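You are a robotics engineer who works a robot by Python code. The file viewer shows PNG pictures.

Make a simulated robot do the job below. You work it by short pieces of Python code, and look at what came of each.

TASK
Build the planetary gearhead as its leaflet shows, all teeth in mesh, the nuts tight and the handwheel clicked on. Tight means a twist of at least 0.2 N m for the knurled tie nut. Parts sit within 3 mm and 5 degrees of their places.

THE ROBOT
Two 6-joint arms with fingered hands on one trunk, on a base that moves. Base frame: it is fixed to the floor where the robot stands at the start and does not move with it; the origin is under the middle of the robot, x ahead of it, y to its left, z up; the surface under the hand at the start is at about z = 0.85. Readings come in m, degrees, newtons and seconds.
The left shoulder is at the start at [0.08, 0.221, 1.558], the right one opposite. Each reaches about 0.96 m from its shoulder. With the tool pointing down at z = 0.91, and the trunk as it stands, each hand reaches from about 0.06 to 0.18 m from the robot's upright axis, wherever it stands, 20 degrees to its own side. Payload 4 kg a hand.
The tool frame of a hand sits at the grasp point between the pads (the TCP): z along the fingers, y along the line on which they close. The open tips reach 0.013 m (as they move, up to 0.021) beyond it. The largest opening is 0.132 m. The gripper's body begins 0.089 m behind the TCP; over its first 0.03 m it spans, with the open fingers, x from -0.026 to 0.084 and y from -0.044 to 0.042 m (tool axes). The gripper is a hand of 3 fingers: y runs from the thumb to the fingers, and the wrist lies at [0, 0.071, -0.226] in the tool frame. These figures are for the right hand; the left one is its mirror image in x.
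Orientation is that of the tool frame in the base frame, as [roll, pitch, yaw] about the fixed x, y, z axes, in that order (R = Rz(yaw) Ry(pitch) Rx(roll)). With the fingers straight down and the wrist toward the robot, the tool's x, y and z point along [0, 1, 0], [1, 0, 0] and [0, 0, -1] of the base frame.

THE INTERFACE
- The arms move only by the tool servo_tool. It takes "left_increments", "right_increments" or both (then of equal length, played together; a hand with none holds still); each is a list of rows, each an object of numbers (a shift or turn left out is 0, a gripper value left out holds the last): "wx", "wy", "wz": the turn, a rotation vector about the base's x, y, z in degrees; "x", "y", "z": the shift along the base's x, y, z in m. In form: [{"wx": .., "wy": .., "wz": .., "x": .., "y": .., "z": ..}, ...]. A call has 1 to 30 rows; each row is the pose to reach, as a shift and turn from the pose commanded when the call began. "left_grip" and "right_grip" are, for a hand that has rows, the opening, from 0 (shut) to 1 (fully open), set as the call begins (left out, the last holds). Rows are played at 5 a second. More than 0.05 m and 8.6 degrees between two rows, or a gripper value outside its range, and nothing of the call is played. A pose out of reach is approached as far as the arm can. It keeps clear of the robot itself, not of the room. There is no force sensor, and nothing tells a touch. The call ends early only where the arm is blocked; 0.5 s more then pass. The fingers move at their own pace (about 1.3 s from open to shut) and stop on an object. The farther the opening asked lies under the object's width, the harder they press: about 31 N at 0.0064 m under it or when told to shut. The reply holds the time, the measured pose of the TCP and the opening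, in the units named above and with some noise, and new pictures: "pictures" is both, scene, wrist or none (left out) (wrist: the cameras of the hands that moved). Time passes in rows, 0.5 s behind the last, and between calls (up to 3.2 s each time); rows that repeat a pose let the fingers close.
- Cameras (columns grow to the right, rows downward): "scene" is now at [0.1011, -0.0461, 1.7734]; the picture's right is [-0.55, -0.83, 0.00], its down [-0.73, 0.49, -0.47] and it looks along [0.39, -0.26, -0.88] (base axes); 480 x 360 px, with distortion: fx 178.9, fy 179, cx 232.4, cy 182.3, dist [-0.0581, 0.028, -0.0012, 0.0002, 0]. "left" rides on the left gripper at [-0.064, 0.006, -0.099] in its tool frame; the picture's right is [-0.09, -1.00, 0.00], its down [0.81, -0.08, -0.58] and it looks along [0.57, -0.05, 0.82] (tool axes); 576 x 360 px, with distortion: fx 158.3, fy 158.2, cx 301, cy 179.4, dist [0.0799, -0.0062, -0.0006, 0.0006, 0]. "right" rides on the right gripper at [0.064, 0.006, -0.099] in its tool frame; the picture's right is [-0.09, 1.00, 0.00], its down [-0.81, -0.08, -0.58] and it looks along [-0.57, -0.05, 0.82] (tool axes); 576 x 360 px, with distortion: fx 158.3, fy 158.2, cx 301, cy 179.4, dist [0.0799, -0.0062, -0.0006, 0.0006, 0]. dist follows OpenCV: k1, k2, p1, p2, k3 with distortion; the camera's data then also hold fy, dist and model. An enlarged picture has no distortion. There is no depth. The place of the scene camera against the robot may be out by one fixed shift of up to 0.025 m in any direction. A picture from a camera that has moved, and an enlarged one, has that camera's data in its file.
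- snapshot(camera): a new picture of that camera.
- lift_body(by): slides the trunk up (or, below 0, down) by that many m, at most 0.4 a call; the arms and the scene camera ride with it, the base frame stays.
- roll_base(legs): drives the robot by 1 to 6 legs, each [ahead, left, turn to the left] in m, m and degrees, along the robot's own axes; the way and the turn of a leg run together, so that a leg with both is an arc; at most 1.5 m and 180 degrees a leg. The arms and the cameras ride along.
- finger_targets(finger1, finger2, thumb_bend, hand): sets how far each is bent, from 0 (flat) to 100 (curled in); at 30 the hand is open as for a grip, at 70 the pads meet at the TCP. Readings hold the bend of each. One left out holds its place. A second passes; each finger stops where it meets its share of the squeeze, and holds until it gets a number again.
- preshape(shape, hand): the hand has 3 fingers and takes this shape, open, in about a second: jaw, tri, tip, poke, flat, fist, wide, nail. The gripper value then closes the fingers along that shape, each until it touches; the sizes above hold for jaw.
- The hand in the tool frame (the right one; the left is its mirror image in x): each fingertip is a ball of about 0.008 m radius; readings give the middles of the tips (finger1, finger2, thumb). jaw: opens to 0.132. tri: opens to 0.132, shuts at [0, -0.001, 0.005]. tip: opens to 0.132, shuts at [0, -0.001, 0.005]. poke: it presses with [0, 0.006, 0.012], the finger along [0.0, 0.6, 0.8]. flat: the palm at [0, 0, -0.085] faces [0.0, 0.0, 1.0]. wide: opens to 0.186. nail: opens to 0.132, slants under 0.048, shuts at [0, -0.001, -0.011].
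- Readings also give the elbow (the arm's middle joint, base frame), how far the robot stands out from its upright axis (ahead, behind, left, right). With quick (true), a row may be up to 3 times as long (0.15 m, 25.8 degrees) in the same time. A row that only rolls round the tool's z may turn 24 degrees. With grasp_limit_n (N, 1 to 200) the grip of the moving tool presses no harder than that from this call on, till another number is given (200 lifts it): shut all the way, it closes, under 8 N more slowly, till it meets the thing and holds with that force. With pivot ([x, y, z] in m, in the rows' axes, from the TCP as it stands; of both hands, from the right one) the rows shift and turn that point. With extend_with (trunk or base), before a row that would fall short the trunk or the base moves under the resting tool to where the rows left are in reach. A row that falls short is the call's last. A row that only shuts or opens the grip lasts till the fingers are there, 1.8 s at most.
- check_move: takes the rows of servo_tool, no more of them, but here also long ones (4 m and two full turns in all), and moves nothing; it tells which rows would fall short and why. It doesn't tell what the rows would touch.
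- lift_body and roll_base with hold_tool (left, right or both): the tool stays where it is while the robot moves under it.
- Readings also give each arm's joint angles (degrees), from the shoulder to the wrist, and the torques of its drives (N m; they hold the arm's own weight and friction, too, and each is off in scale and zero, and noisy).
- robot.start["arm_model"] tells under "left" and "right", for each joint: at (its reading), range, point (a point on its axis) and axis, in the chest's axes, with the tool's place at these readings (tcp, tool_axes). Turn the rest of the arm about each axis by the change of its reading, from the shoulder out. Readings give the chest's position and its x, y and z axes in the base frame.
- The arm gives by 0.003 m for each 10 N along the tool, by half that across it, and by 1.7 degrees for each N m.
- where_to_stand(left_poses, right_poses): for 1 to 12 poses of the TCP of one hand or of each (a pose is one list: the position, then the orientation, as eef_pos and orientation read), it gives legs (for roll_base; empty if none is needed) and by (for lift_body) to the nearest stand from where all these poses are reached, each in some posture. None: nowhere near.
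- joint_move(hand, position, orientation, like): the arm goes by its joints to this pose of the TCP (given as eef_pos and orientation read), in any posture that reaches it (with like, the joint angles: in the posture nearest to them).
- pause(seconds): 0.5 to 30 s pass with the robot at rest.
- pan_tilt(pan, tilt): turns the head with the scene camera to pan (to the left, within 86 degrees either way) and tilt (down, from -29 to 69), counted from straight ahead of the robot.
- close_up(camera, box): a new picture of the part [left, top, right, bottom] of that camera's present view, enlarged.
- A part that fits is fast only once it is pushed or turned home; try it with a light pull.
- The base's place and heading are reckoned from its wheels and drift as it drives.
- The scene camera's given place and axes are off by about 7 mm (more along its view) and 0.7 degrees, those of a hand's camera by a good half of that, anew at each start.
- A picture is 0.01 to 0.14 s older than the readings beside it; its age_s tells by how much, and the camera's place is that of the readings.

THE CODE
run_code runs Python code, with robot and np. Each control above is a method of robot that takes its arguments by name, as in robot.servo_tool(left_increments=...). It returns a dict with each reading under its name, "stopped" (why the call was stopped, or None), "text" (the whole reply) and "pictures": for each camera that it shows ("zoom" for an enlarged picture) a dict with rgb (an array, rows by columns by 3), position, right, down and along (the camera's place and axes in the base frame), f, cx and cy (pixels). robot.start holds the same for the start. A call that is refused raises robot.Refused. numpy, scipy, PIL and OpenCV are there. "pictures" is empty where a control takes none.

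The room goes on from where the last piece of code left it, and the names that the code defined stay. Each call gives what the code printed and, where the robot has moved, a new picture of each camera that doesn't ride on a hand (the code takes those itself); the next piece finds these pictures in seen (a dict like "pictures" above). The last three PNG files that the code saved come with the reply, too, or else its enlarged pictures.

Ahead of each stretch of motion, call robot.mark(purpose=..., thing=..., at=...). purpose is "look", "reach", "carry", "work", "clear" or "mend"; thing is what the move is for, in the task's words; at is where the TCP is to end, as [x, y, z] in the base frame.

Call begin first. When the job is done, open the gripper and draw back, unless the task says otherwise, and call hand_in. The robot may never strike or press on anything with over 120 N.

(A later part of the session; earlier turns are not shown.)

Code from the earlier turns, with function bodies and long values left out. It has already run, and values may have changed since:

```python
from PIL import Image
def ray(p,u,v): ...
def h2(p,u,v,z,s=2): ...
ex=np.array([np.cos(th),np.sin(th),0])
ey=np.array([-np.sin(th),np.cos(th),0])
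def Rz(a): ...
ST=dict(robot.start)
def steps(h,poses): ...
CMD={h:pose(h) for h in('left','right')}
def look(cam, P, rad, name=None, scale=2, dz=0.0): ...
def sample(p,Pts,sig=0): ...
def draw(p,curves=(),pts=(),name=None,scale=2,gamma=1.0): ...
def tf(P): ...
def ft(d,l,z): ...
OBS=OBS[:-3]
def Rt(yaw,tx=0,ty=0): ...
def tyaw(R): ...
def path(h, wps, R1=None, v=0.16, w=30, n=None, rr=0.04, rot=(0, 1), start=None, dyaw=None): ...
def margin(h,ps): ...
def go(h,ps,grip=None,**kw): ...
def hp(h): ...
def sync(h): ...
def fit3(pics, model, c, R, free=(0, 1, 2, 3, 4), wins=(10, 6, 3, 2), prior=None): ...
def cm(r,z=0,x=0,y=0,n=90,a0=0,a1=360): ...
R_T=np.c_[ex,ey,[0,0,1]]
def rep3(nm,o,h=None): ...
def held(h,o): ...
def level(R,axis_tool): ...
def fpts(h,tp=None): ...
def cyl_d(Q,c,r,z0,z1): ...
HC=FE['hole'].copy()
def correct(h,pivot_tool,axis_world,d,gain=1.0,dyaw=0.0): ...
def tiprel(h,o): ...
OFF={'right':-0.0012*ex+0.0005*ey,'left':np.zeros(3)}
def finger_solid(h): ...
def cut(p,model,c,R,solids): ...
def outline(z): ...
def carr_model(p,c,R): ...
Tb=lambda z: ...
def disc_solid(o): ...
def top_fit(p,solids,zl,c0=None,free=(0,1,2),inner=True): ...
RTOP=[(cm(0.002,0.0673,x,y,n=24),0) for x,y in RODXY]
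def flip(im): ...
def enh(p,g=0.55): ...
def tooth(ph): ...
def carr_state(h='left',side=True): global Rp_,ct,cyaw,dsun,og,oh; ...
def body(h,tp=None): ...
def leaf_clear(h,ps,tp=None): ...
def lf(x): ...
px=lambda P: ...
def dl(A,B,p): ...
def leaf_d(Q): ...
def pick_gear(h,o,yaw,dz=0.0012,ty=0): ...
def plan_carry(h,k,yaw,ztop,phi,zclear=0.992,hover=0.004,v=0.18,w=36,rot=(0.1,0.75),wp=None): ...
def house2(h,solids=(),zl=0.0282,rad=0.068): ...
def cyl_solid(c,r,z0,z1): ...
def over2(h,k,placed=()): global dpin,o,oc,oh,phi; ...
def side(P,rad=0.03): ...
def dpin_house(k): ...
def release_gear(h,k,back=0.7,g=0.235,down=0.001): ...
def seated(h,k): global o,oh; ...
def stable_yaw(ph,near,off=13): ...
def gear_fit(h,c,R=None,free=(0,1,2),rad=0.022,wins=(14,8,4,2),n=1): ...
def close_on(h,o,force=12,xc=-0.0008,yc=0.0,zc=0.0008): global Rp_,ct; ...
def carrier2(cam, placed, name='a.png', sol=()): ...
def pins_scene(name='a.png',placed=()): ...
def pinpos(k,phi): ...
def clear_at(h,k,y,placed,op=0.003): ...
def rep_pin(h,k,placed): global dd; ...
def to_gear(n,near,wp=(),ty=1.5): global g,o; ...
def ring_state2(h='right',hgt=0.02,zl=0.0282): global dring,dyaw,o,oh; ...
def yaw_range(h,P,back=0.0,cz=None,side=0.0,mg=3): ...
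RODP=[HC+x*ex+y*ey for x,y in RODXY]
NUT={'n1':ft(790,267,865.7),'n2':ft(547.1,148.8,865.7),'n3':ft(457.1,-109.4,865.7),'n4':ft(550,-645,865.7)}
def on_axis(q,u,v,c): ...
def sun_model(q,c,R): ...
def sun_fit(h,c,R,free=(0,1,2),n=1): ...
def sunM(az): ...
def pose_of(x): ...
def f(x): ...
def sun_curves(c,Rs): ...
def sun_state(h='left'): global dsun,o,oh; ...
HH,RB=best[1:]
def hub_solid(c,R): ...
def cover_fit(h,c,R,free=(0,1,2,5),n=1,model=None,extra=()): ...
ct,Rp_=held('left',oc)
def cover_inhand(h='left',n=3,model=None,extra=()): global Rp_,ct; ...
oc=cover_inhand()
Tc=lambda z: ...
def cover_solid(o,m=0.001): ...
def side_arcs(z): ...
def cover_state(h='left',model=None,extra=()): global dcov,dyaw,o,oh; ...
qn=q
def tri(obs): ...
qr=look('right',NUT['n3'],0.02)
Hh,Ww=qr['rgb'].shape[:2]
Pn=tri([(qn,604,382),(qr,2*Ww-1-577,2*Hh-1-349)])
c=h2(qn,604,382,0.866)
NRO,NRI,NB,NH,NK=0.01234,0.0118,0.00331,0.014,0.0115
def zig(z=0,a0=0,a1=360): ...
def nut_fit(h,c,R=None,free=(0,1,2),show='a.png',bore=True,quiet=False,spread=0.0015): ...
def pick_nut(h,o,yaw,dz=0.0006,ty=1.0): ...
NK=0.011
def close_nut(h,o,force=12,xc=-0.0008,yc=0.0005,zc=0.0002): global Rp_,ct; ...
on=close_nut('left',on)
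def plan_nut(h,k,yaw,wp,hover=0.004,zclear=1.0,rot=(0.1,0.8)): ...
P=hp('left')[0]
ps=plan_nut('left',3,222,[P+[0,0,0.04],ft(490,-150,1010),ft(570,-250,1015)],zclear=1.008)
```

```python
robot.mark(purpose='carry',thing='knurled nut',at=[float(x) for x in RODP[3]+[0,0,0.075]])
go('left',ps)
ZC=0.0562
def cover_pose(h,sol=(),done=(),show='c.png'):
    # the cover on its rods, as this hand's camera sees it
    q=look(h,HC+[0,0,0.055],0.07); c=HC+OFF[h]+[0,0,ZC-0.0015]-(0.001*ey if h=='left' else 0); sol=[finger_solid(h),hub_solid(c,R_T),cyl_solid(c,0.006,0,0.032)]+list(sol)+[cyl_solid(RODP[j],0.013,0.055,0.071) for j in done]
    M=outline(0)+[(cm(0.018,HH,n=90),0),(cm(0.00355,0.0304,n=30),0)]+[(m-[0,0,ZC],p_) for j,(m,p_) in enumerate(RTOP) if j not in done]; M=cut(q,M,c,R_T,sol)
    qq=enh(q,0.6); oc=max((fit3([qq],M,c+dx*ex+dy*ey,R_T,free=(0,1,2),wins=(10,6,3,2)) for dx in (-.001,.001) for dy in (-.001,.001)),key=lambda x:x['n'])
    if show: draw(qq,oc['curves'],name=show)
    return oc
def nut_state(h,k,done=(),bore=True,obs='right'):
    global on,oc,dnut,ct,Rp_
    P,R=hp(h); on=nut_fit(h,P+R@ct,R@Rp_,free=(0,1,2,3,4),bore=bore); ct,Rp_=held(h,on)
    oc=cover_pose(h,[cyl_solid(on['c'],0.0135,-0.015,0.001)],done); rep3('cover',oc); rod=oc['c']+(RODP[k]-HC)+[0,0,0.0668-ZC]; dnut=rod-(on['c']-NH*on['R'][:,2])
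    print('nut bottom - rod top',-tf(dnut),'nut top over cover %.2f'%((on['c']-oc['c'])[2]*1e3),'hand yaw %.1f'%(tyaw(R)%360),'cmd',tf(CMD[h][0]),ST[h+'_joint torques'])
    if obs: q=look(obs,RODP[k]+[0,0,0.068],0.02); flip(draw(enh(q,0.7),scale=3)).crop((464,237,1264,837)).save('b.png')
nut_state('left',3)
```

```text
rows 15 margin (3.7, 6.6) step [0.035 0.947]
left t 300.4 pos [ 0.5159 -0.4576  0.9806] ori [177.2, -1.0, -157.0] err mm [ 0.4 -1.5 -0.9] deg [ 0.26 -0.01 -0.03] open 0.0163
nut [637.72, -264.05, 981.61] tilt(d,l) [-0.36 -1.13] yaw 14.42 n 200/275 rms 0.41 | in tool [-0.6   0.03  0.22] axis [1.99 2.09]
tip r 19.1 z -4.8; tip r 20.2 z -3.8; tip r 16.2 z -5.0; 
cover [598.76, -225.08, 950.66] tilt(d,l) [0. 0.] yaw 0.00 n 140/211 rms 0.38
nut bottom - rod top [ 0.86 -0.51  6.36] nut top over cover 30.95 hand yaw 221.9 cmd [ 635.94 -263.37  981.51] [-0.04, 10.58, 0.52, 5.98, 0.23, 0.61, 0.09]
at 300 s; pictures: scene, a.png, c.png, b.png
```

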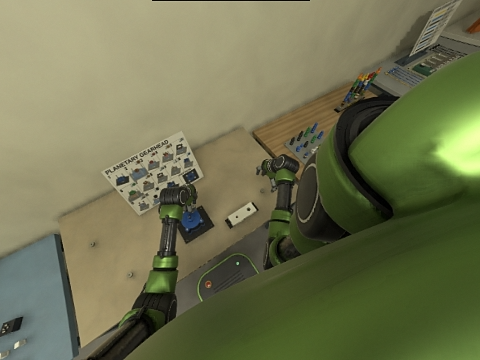

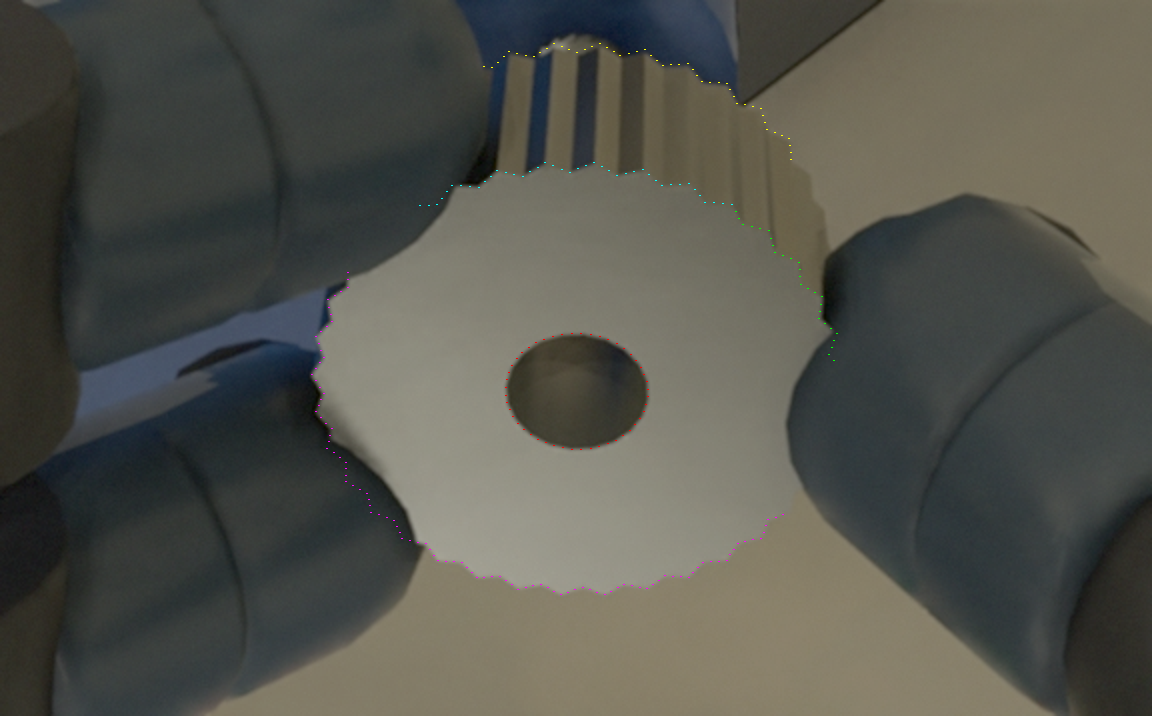

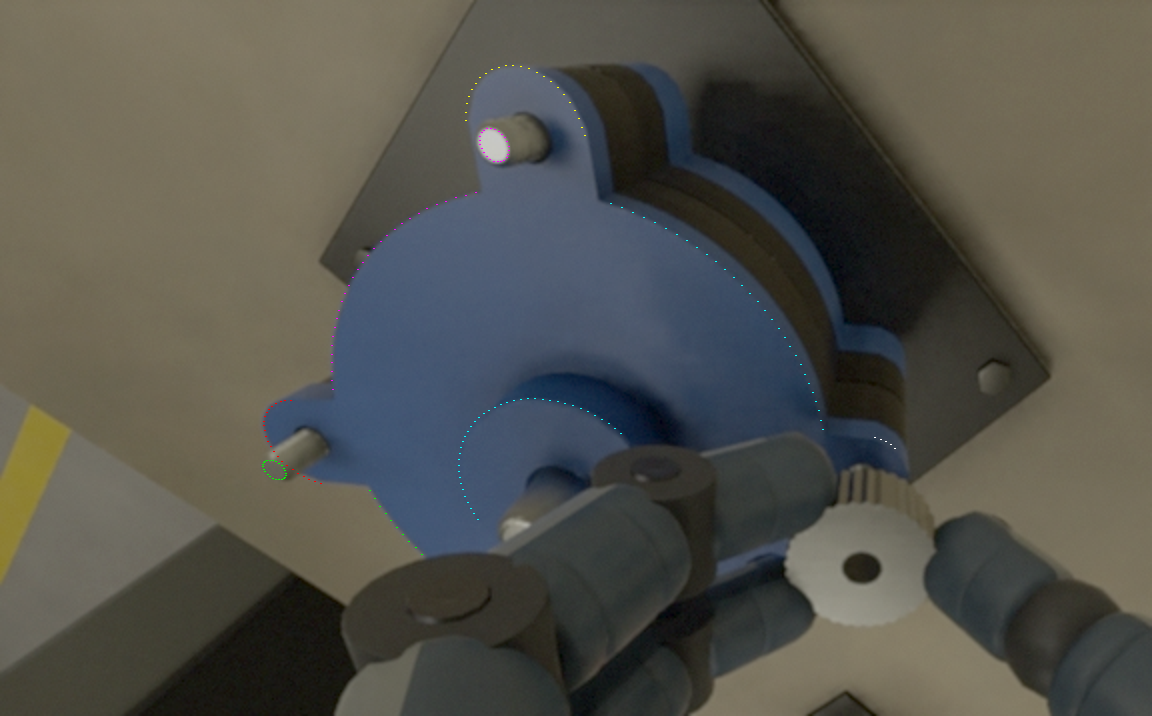

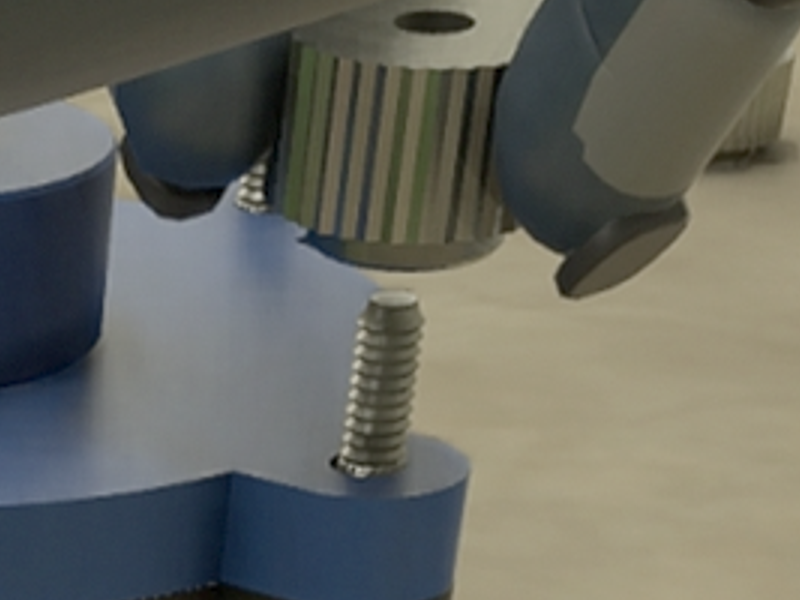

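```python
def nut_lower(h,d,depth,gain=0.7,lev=0.7,step=0.002):
    P1,R1=correct(h,ct-NH*Rp_[:,2],on['R'][:,2],np.r_[d[:2]*gain,0],gain=lev); n=max(2,int(np.ceil(depth/step)))
    return go(h,[(P1+[0,0,-z],R1) for z in np.r_[min(0.0005,depth/4),np.linspace(0,depth,n+1)[1:]]])
nut_lower('left',dnut+0.0004*ex,0.0045); nut_state('left',3)
```

```text
rows 4 margin (8.8, 1.5) step [0.002 0.833]
left t 301.5 pos [ 0.5139 -0.4576  0.9776] ori [177.8, -1.4, -157.1] err mm [-1.6 -2.1  0.6] deg [ 0.22 -0.38 -0.12] open 0.0163
nut [636.21, -264.45, 978.33] tilt(d,l) [-0.49 -0.3 ] yaw 14.44 n 201/285 rms 0.40 | in tool [-0.62  0.03  0.16] axis [1.92 2.23]
tip r 19.1 z -4.9; tip r 20.2 z -3.8; tip r 16.2 z -5.2; 
cover [598.3, -225.93, 951.06] tilt(d,l) [0. 0.] yaw 0.00 n 136/211 rms 0.39
nut bottom - rod top [-0.15 -0.26  2.68] nut top over cover 27.28 hand yaw 221.9 cmd [ 635.67 -262.82  977.02] [-0.17, 10.53, 0.62, 6.11, 0.17, 0.6, 0.08]
at 301 s; pictures: scene, a.png, c.png, b.png
```

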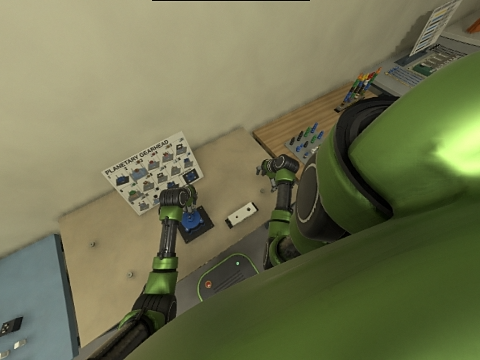

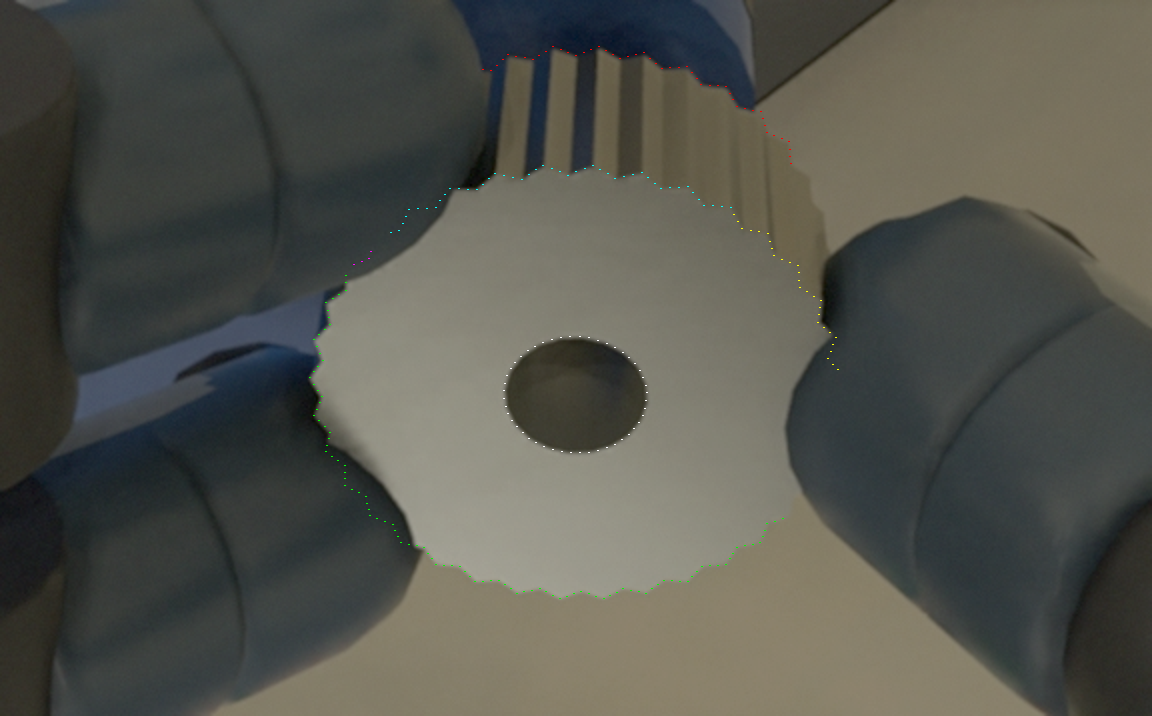

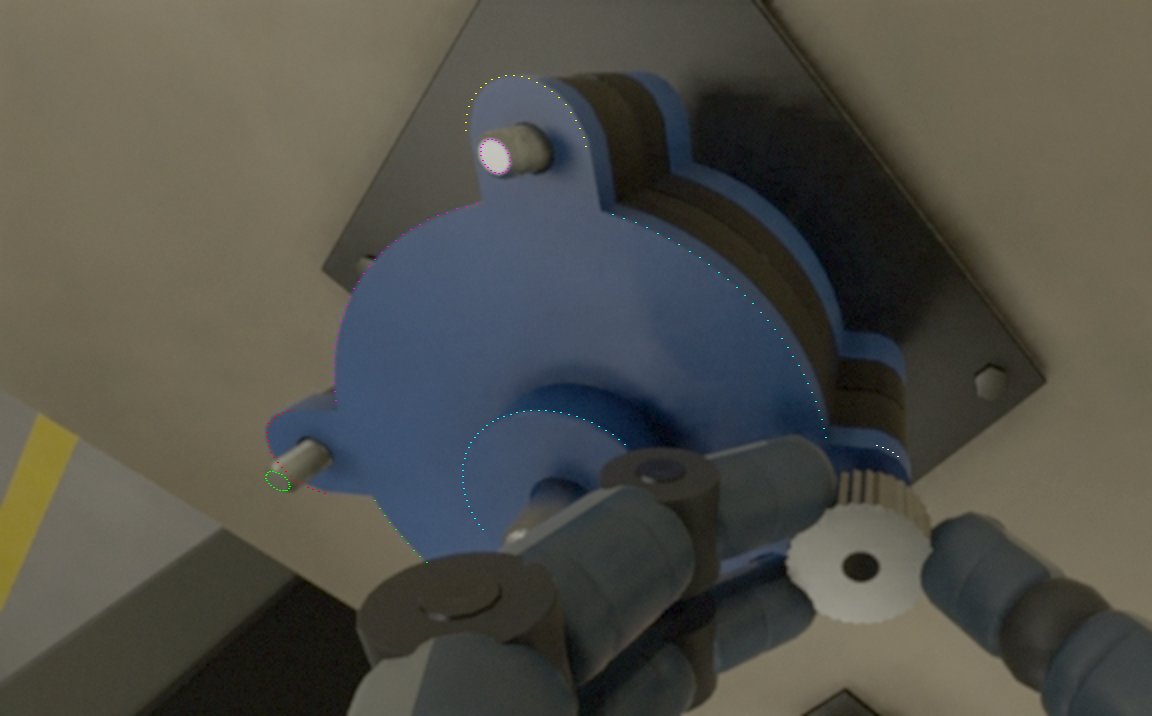

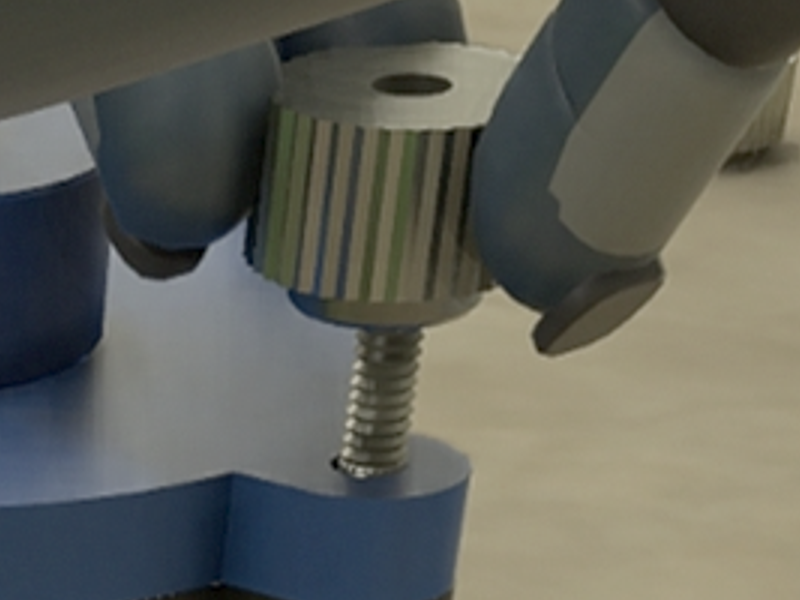

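```python
s_=12.5/12.34; NRO*=s_; NRI*=s_; NB*=s_; NK*=s_
ct=ct+0.0015*np.array([0.54,0,0.84]); nut_state('left',3,obs=None)
nut_lower('left',dnut,0.004,gain=0.6,lev=0.5,step=0.0014); nut_state('left',3)
```

```text
nut [635.57, -265.11, 977.0] tilt(d,l) [-0.45 -0.27] yaw 14.41 n 204/262 rms 0.40 | in tool [ 0.27 -0.09  1.5 ] axis [1.87 2.24]
tip r 19.7 z -3.5; tip r 19.7 z -2.5; tip r 16.1 z -3.8; 
cover [598.25, -225.92, 950.97] tilt(d,l) [0. 0.] yaw 0.00 n 134/212 rms 0.37
nut bottom - rod top [-0.76 -0.94  1.44] nut top over cover 26.04 hand yaw 221.9 cmd [ 635.67 -262.82  977.02] [-0.17, 10.53, 0.62, 6.11, 0.17, 0.6, 0.08]
rows 4 margin (9.2, 1.2) step [0.001 0.263]
left t 302.6 pos [ 0.5153 -0.4544  0.973 ] ori [177.9, -1.9, -157.0] err mm [-0.9  0.7 -0. ] deg [-0.01 -0.22 -0.01] open 0.0163
nut [635.45, -262.45, 972.31] tilt(d,l) [-0.57 -0.15] yaw 14.47 n 202/257 rms 0.41 | in tool [ 0.17 -0.12  1.34] axis [2.42 2.32]
tip r 19.2 z -3.8; tip r 19.8 z -2.5; tip r 16.0 z -4.0; 
cover [597.57, -224.3, 950.78] tilt(d,l) [0. 0.] yaw 0.00 n 125/201 rms 0.33
nut bottom - rod top [-0.17  0.07 -3.07] nut top over cover 21.53 hand yaw 221.9 cmd [ 636.19 -262.21  973.02] [0.15, 10.0, 0.56, 5.79, 0.3, 0.45, 0.11]
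at 303 s; pictures: scene, a.png, c.png, b.png
```

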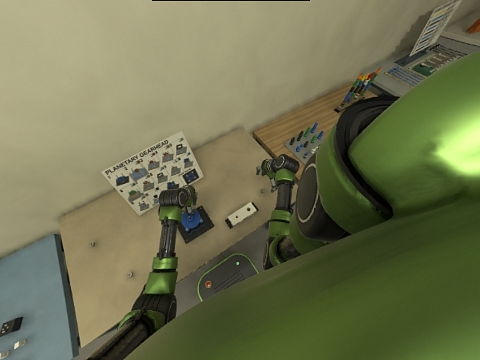

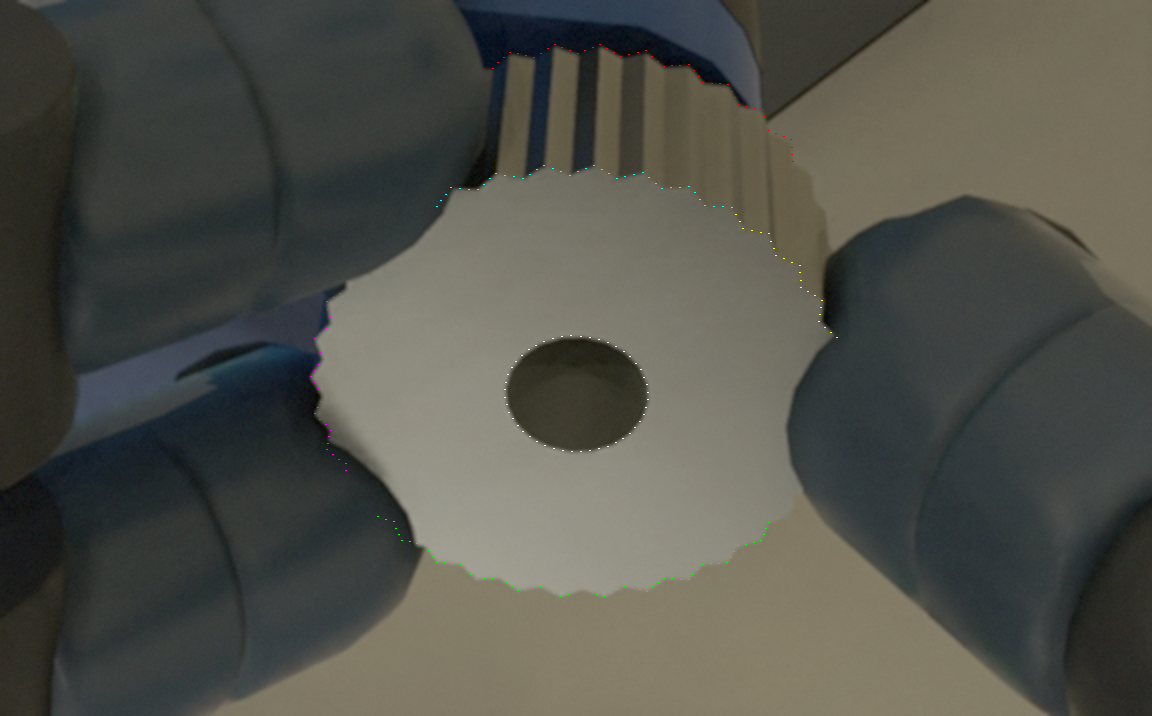

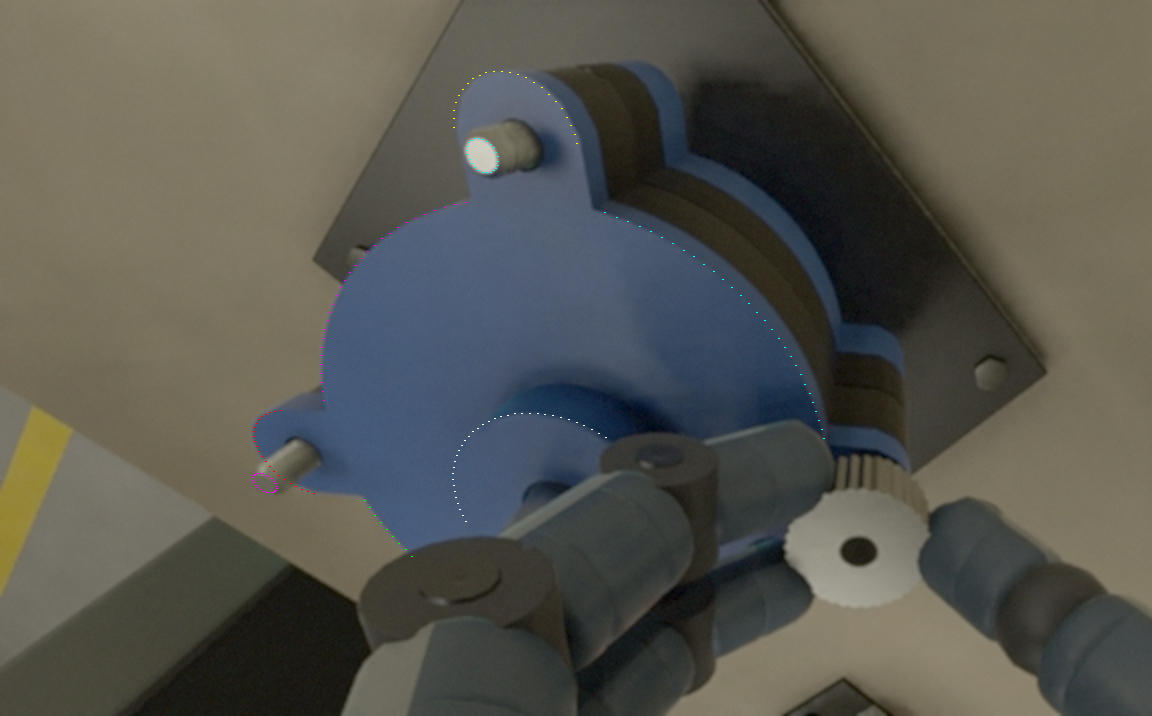

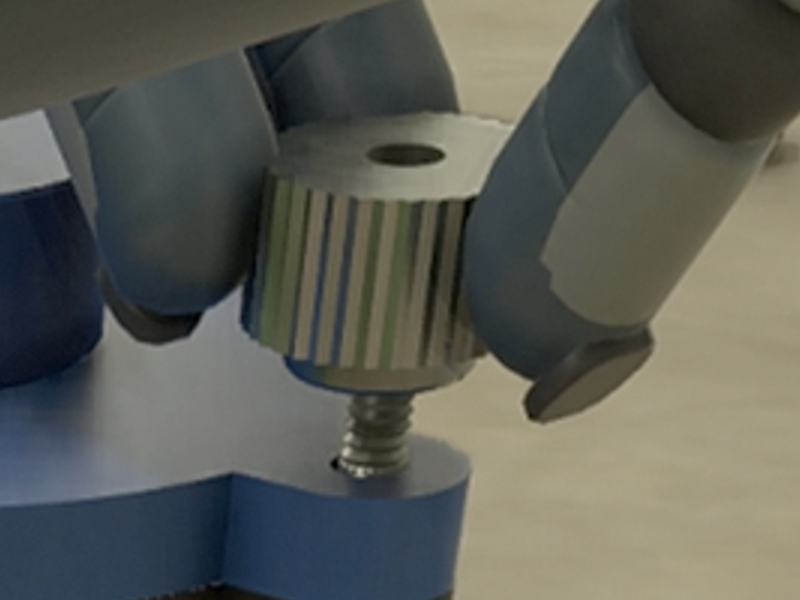

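```python
nut_lower('left',dnut*0,0.0025,gain=0,lev=0,step=0.0012); nut_state('left',3)
```

```text
rows 4 margin (9.4, 0.6) step [0.001 0.   ]
left t 303.7 pos [ 0.5157 -0.4553  0.9709] ori [178.0, -1.9, -157.0] err mm [-0.5 -0.2  0.4] deg [-0.1  -0.25 -0.01] open 0.0163
nut [636.57, -262.95, 970.3] tilt(d,l) [-0.01  0.22] yaw 14.46 n 197/278 rms 0.41 | in tool [ 0.19 -0.31  1.27] axis [1.73 2.07]
tip r 19.4 z -3.8; tip r 19.9 z -2.8; tip r 17.8 z -3.1; 
cover [598.1, -224.76, 951.62] tilt(d,l) [0. 0.] yaw 0.00 n 132/199 rms 0.38
nut bottom - rod top [ 0.29 -0.06 -5.92] nut top over cover 18.68 hand yaw 221.9 cmd [ 636.19 -262.21  970.52] [-0.73, 9.07, 0.63, 5.21, 0.1, 0.19, 0.2]
at 304 s; pictures: scene, a.png, c.png, b.png
```

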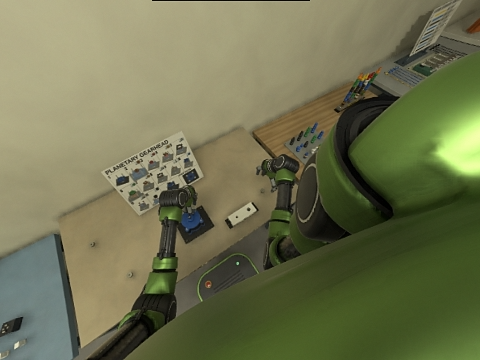

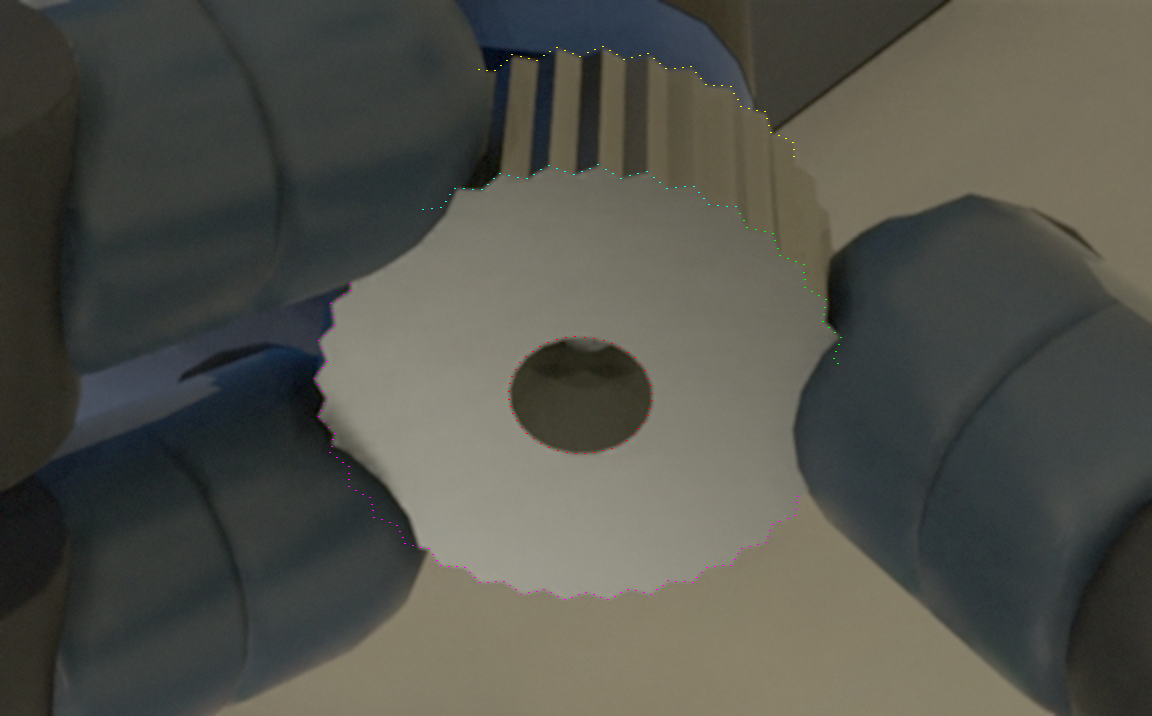

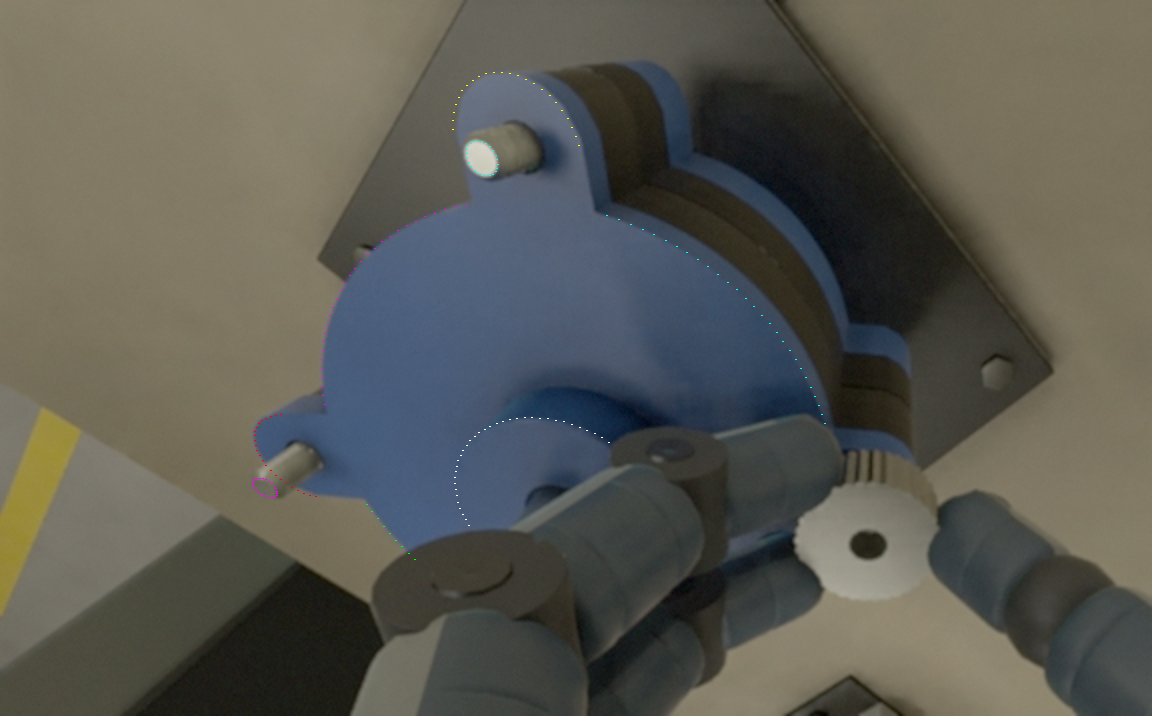

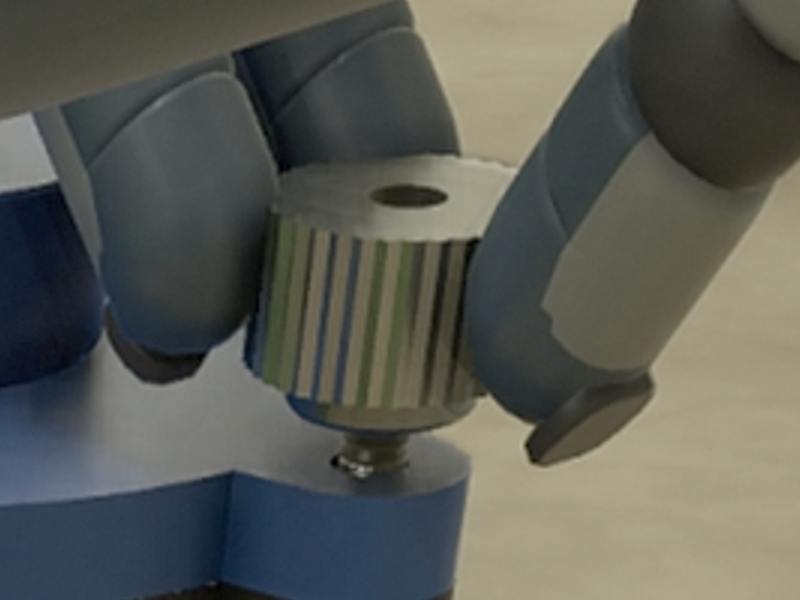

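```python
def obs_nut(obs,k,z0,show='b.png',hole=True):
    # height of the nut's top in the other hand's camera (which stands still), against the cover in the same picture
    q=look(obs,RODP[k]+[0,0,0.068],0.02); key=(obs,k)
    c=OBS.get(key,RODP[k]+OFF[obs])*[1,1,0]+[0,0,z0]; M=[(cm(NB,0,n=40),0)]
    f=max((fit3([q],M,c+[0,0,dz],R_T,free=(0,1,2) if False else (2,),wins=(6,3,2)) for dz in np.arange(-0.003,0.0031,0.001)),key=lambda x:x['n'])
    if show: flip(draw(enh(q,0.7),f['curves'],scale=3)).crop((464,237,1264,837)).save(show)
    return f,q
OBS={}
nut_lower('left',dnut*0,0.0012,gain=0,lev=0,step=0.0012); nut_state('left',3)
```

```text
rows 3 margin (9.5, 0.6) step [0.001 0.   ]
left t 304.6 pos [ 0.5158 -0.4554  0.9704] ori [177.9, -1.9, -157.0] err mm [-0.4 -0.3  1.1] deg [-0.01 -0.22 -0.01] open 0.0173
nut [636.59, -262.6, 970.84] tilt(d,l) [0.07 0.39] yaw 24.44 n 193/267 rms 0.39 | in tool [ 0.24 -0.19  0.82] axis [1.63 2.32]
tip r 19.3 z -4.1; tip r 19.8 z -3.2; tip r 16.0 z -2.4; 
cover [598.19, -224.38, 952.5] tilt(d,l) [0. 0.] yaw 0.00 n 128/198 rms 0.38
nut bottom - rod top [ 0.21 -0.14 -6.25] nut top over cover 18.35 hand yaw 221.9 cmd [ 636.19 -262.21  969.32] [-0.33, 9.18, 0.48, 4.7, 0.0, 0.18, 0.16]
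at 305 s; pictures: scene, a.png, c.png, b.png
```

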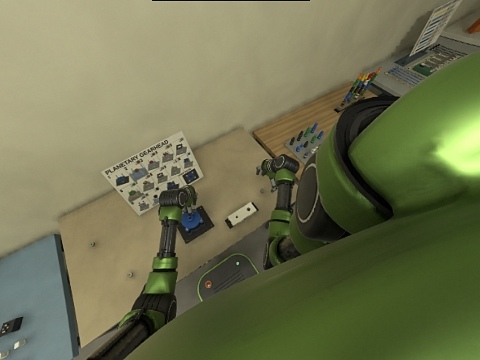

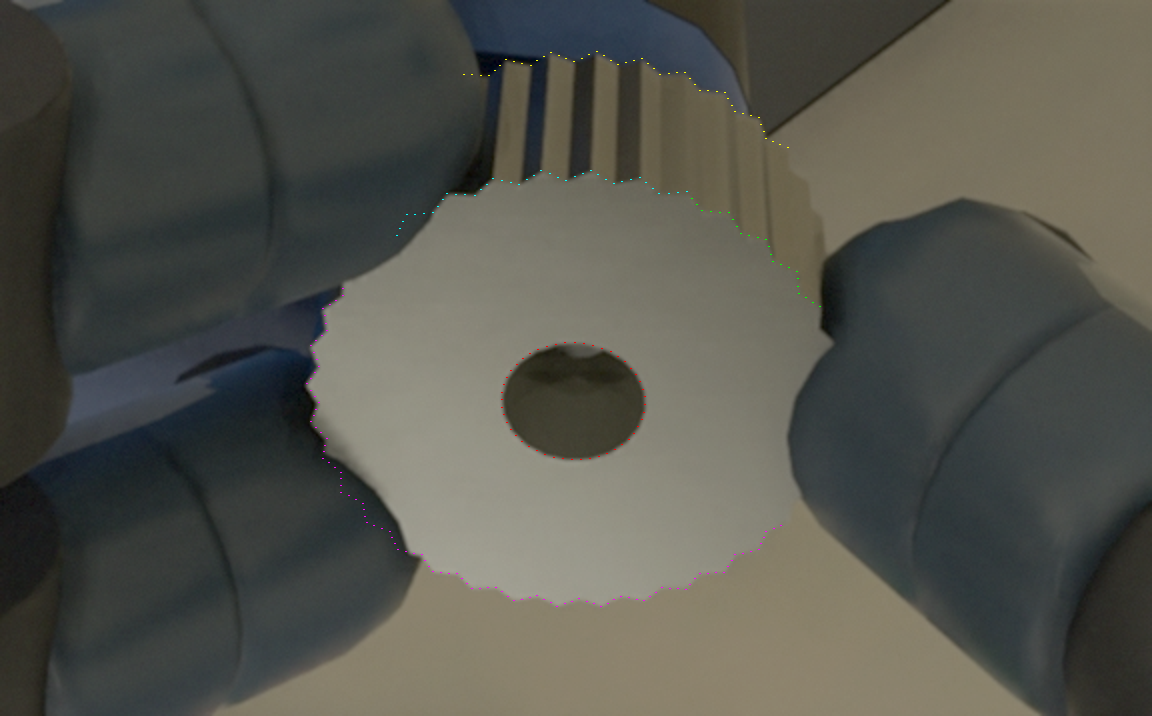

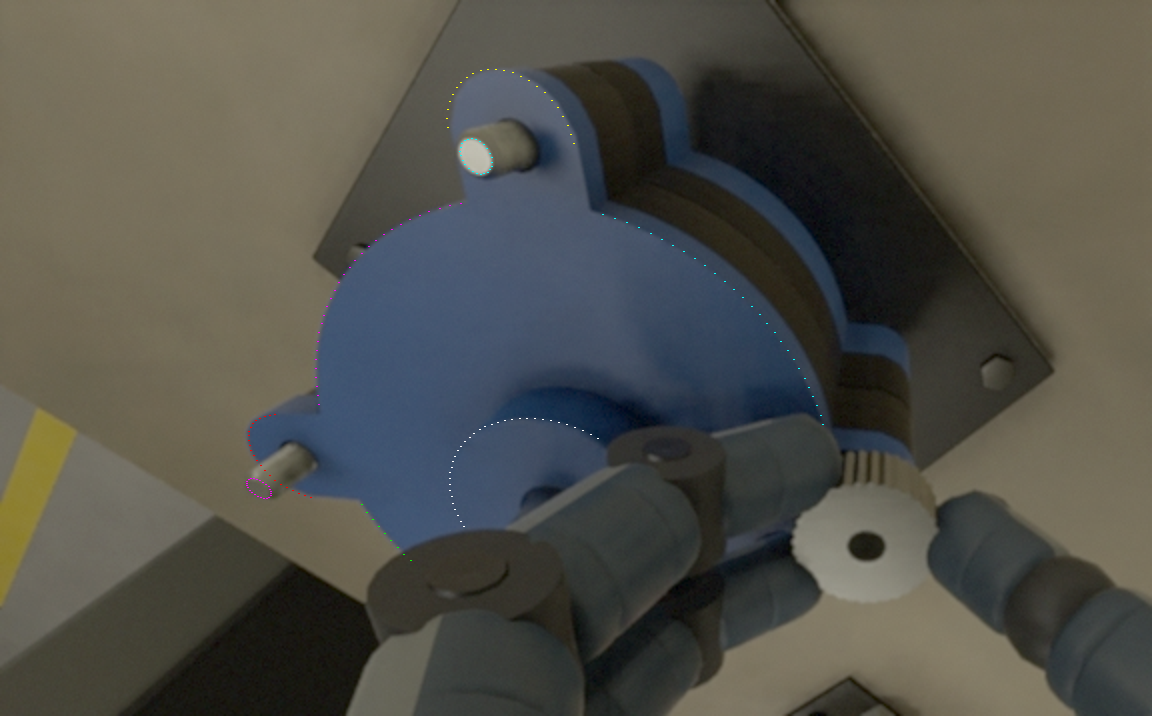

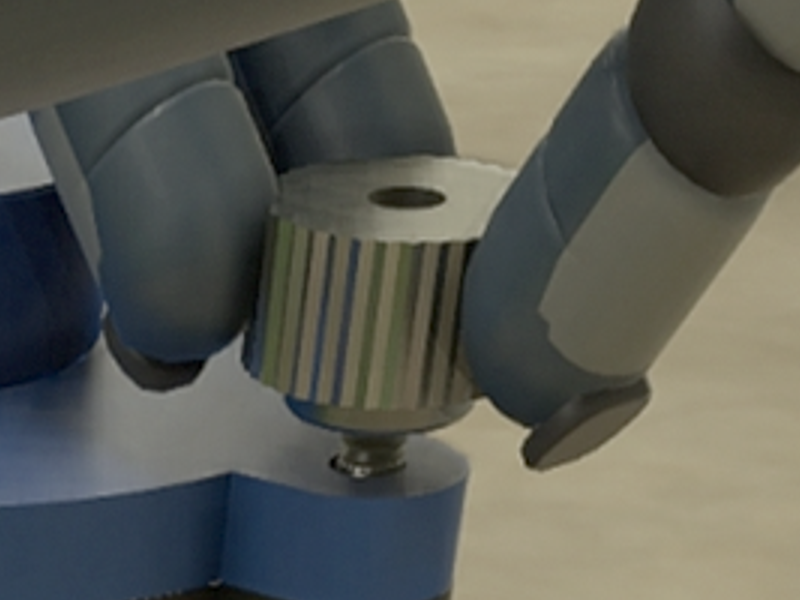

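```python
def turn_rows(h,dyaw,dz=0.0,piv=None,step=8.4,start=None):
    P,R=start or CMD[h]; c=P+R@(ct if piv is None else piv); n=int(np.ceil(abs(dyaw)/step)); out=[]
    u=np.r_[0.5,np.ones(n-1),0.5]; u=np.cumsum(u)/u.sum()
    for t in u: Q=Rz(np.radians(dyaw*t)); out.append((c+Q@(P-c)+[0,0,dz*t],Q@R))
    return out
for dy in (-100,-104,-108): print(dy,margin('left',turn_rows('left',dy)))
ps=turn_rows('left',-104,-0.0003)
robot.mark(purpose='work',thing='knurled nut',at=[float(x) for x in ps[-1][0]])
go('left',ps); nut_state('left',3)
```

```text
-100 (6.6, 10.2)
-104 (4.9, 9.8)
-108 (3.2, 10.1)
rows 14 margin (4.9, 9.8) step [0. 8.]
left t 307.9 pos [ 0.5156 -0.4567  0.9701] ori [177.7, -2.0, 99.2] err mm [-0.6 -1.2  1.1] deg [-0.08 -0.12  0.18] open 0.018
nut [636.36, -263.98, 969.85] tilt(d,l) [ 0.03 -0.28] yaw -77.36 n 209/277 rms 0.40 | in tool [ 0.02 -0.52  0.66] axis [1.75 2.11]
tip r 19.4 z -4.3; tip r 20.2 z -3.4; tip r 17.3 z -2.7; 
cover [597.99, -225.11, 951.29] tilt(d,l) [0. 0.] yaw 0.00 n 126/180 rms 0.39
nut bottom - rod top [ 0.18 -0.62 -6.04] nut top over cover 18.56 hand yaw 118.1 cmd [ 636.37 -262.67  969.02] [0.92, 15.14, 0.54, 4.87, -0.28, -0.42, 0.23]
at 308 s; pictures: scene, a.png, c.png, b.png
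```

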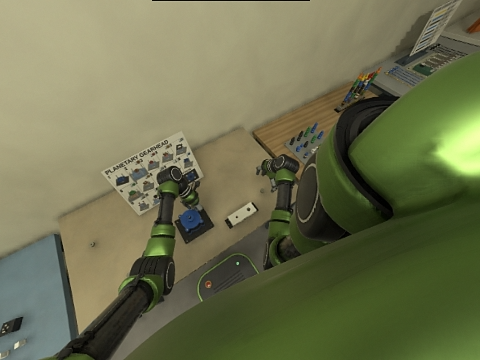

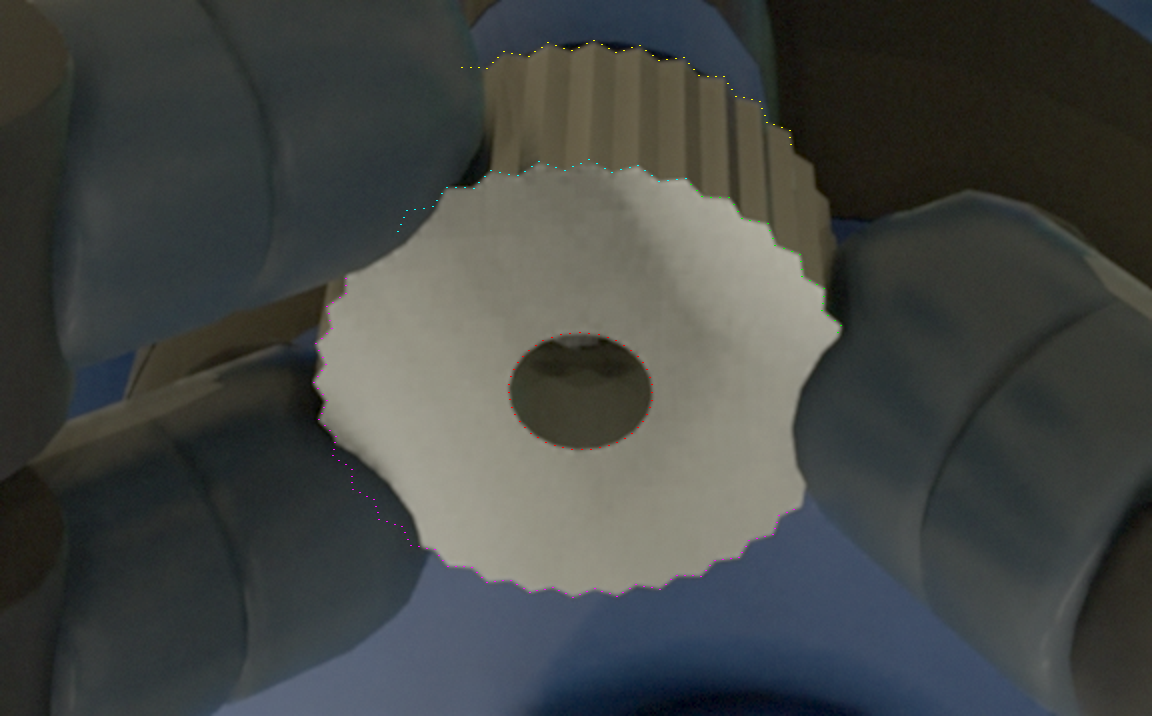

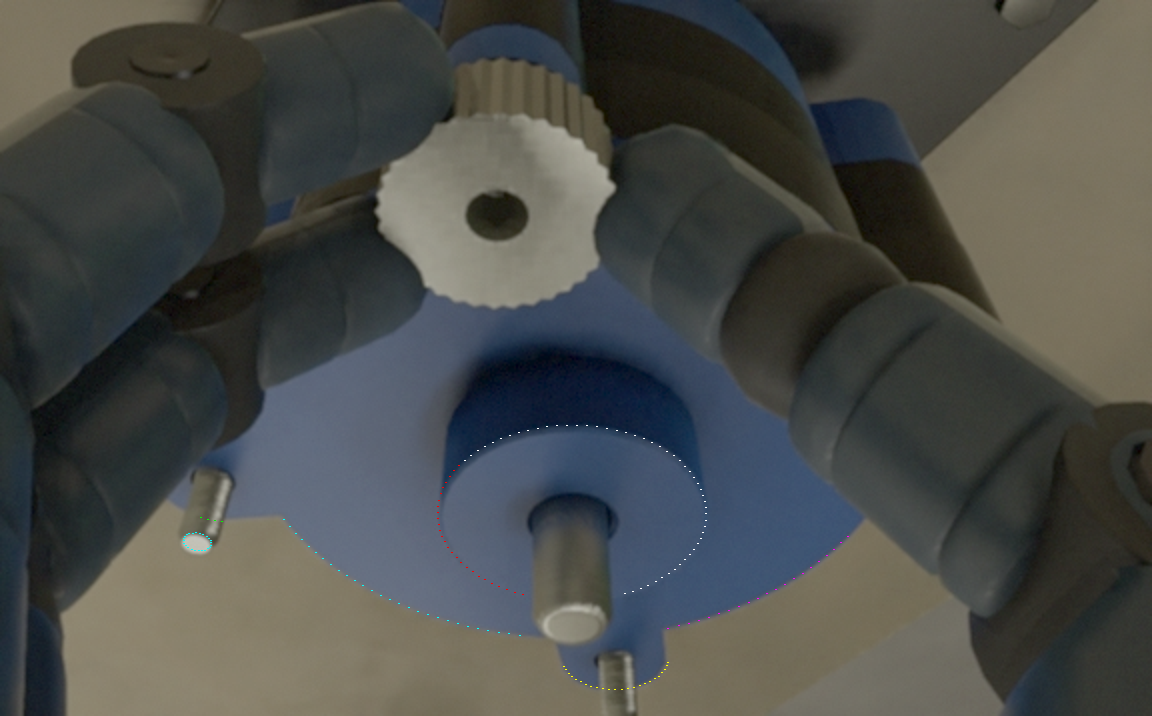

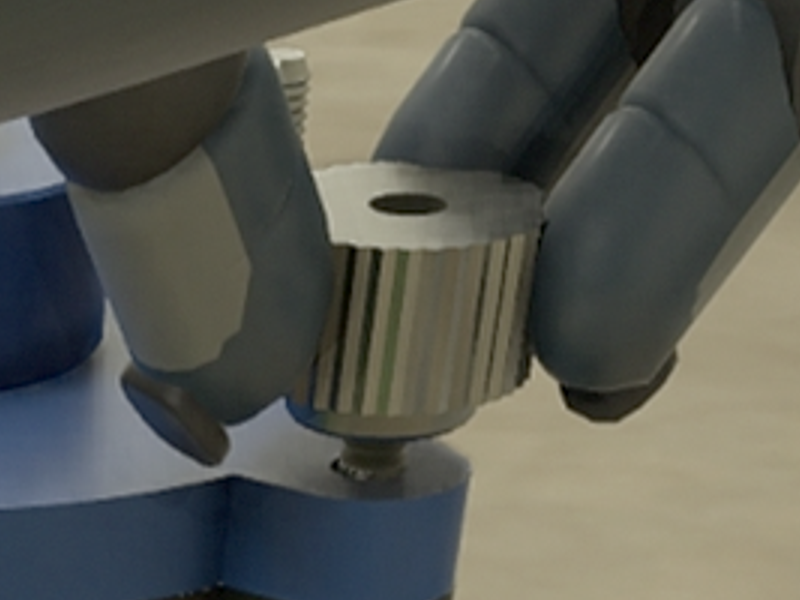

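```python
def gauge(obs,k,h0,show=None):
    # nut top over the cover, in one picture of a camera that looks from the side
    q=look(obs,RODP[k]+[0,0,0.066],0.02); qq=enh(q,0.7); v=q['position']-RODP[k]; a=np.degrees(np.arctan2(v@ey,v@ex))
    Rv=Rz(np.radians(a))@R_T   # x toward the camera
    c=OBS.get((obs,k),RODP[k]+OFF[obs]+[0,0,ZC]); Rl=lambda z:cm(0.009,z,n=30,a0=-55,a1=55)
    fe=max((fit3([qq],[(Rl(0),0),(Rl(-0.008),0)],c+dy*Rv[:,1]+[0,0,dz],Rv,free=(0,1,2),wins=(4,3,2)) for dy in (-.001,0,.001) for dz in (-.002,-.001,0,.001,.002)),key=lambda x:x['n']-2e3*abs((x['c']-c)@Rv[:,0]))
    dv=(c-q['position'])/np.linalg.norm(c-q['position']); ce=fe['c']-dv*((fe['c']-c)@Rv[:,0])/(dv@Rv[:,0]); OBS[(obs,k)]=ce
    def sc(z,y):
        C=ce+[0,0,z]+y*Rv[:,1]; f=lambda r:sample(q,C+cm(r,n=24)@Rv.T).sum(-1); return np.median(f(NB*1.45)-f(NB*0.65))+0.3*np.mean(f(NB*1.15)-f(NB*0.88))
    b=max((sc(z,y),z,y) for z in h0+np.arange(-0.002,0.0021,0.0001) for y in np.arange(-0.001,0.0011,0.00025))
    fh=fit3([qq],[(cm(NB,n=40),0)],ce+[0,0,b[1]]+b[2]*Rv[:,1],Rv,free=(2,),wins=(2,2)); H=fh['c'][2]-ce[2]
    if show: flip(draw(qq,fh['curves']+[ce+Rl(0)@Rv.T,ce+Rl(-0.008)@Rv.T],scale=3)).crop((464,237,1264,837)).save(show)
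    return H,fe['n'],fh['n']
H,n1,n2=gauge('right',3,0.0175,'b.png'); print(H,n1,n2)
P,R=CMD['left']; NC=P+R@ct; print(tf(NC))
```

```text
0.017756688735510617 58 35
[ 635.91 -262.87  968.34]
at 308 s; pictures: b.png
```

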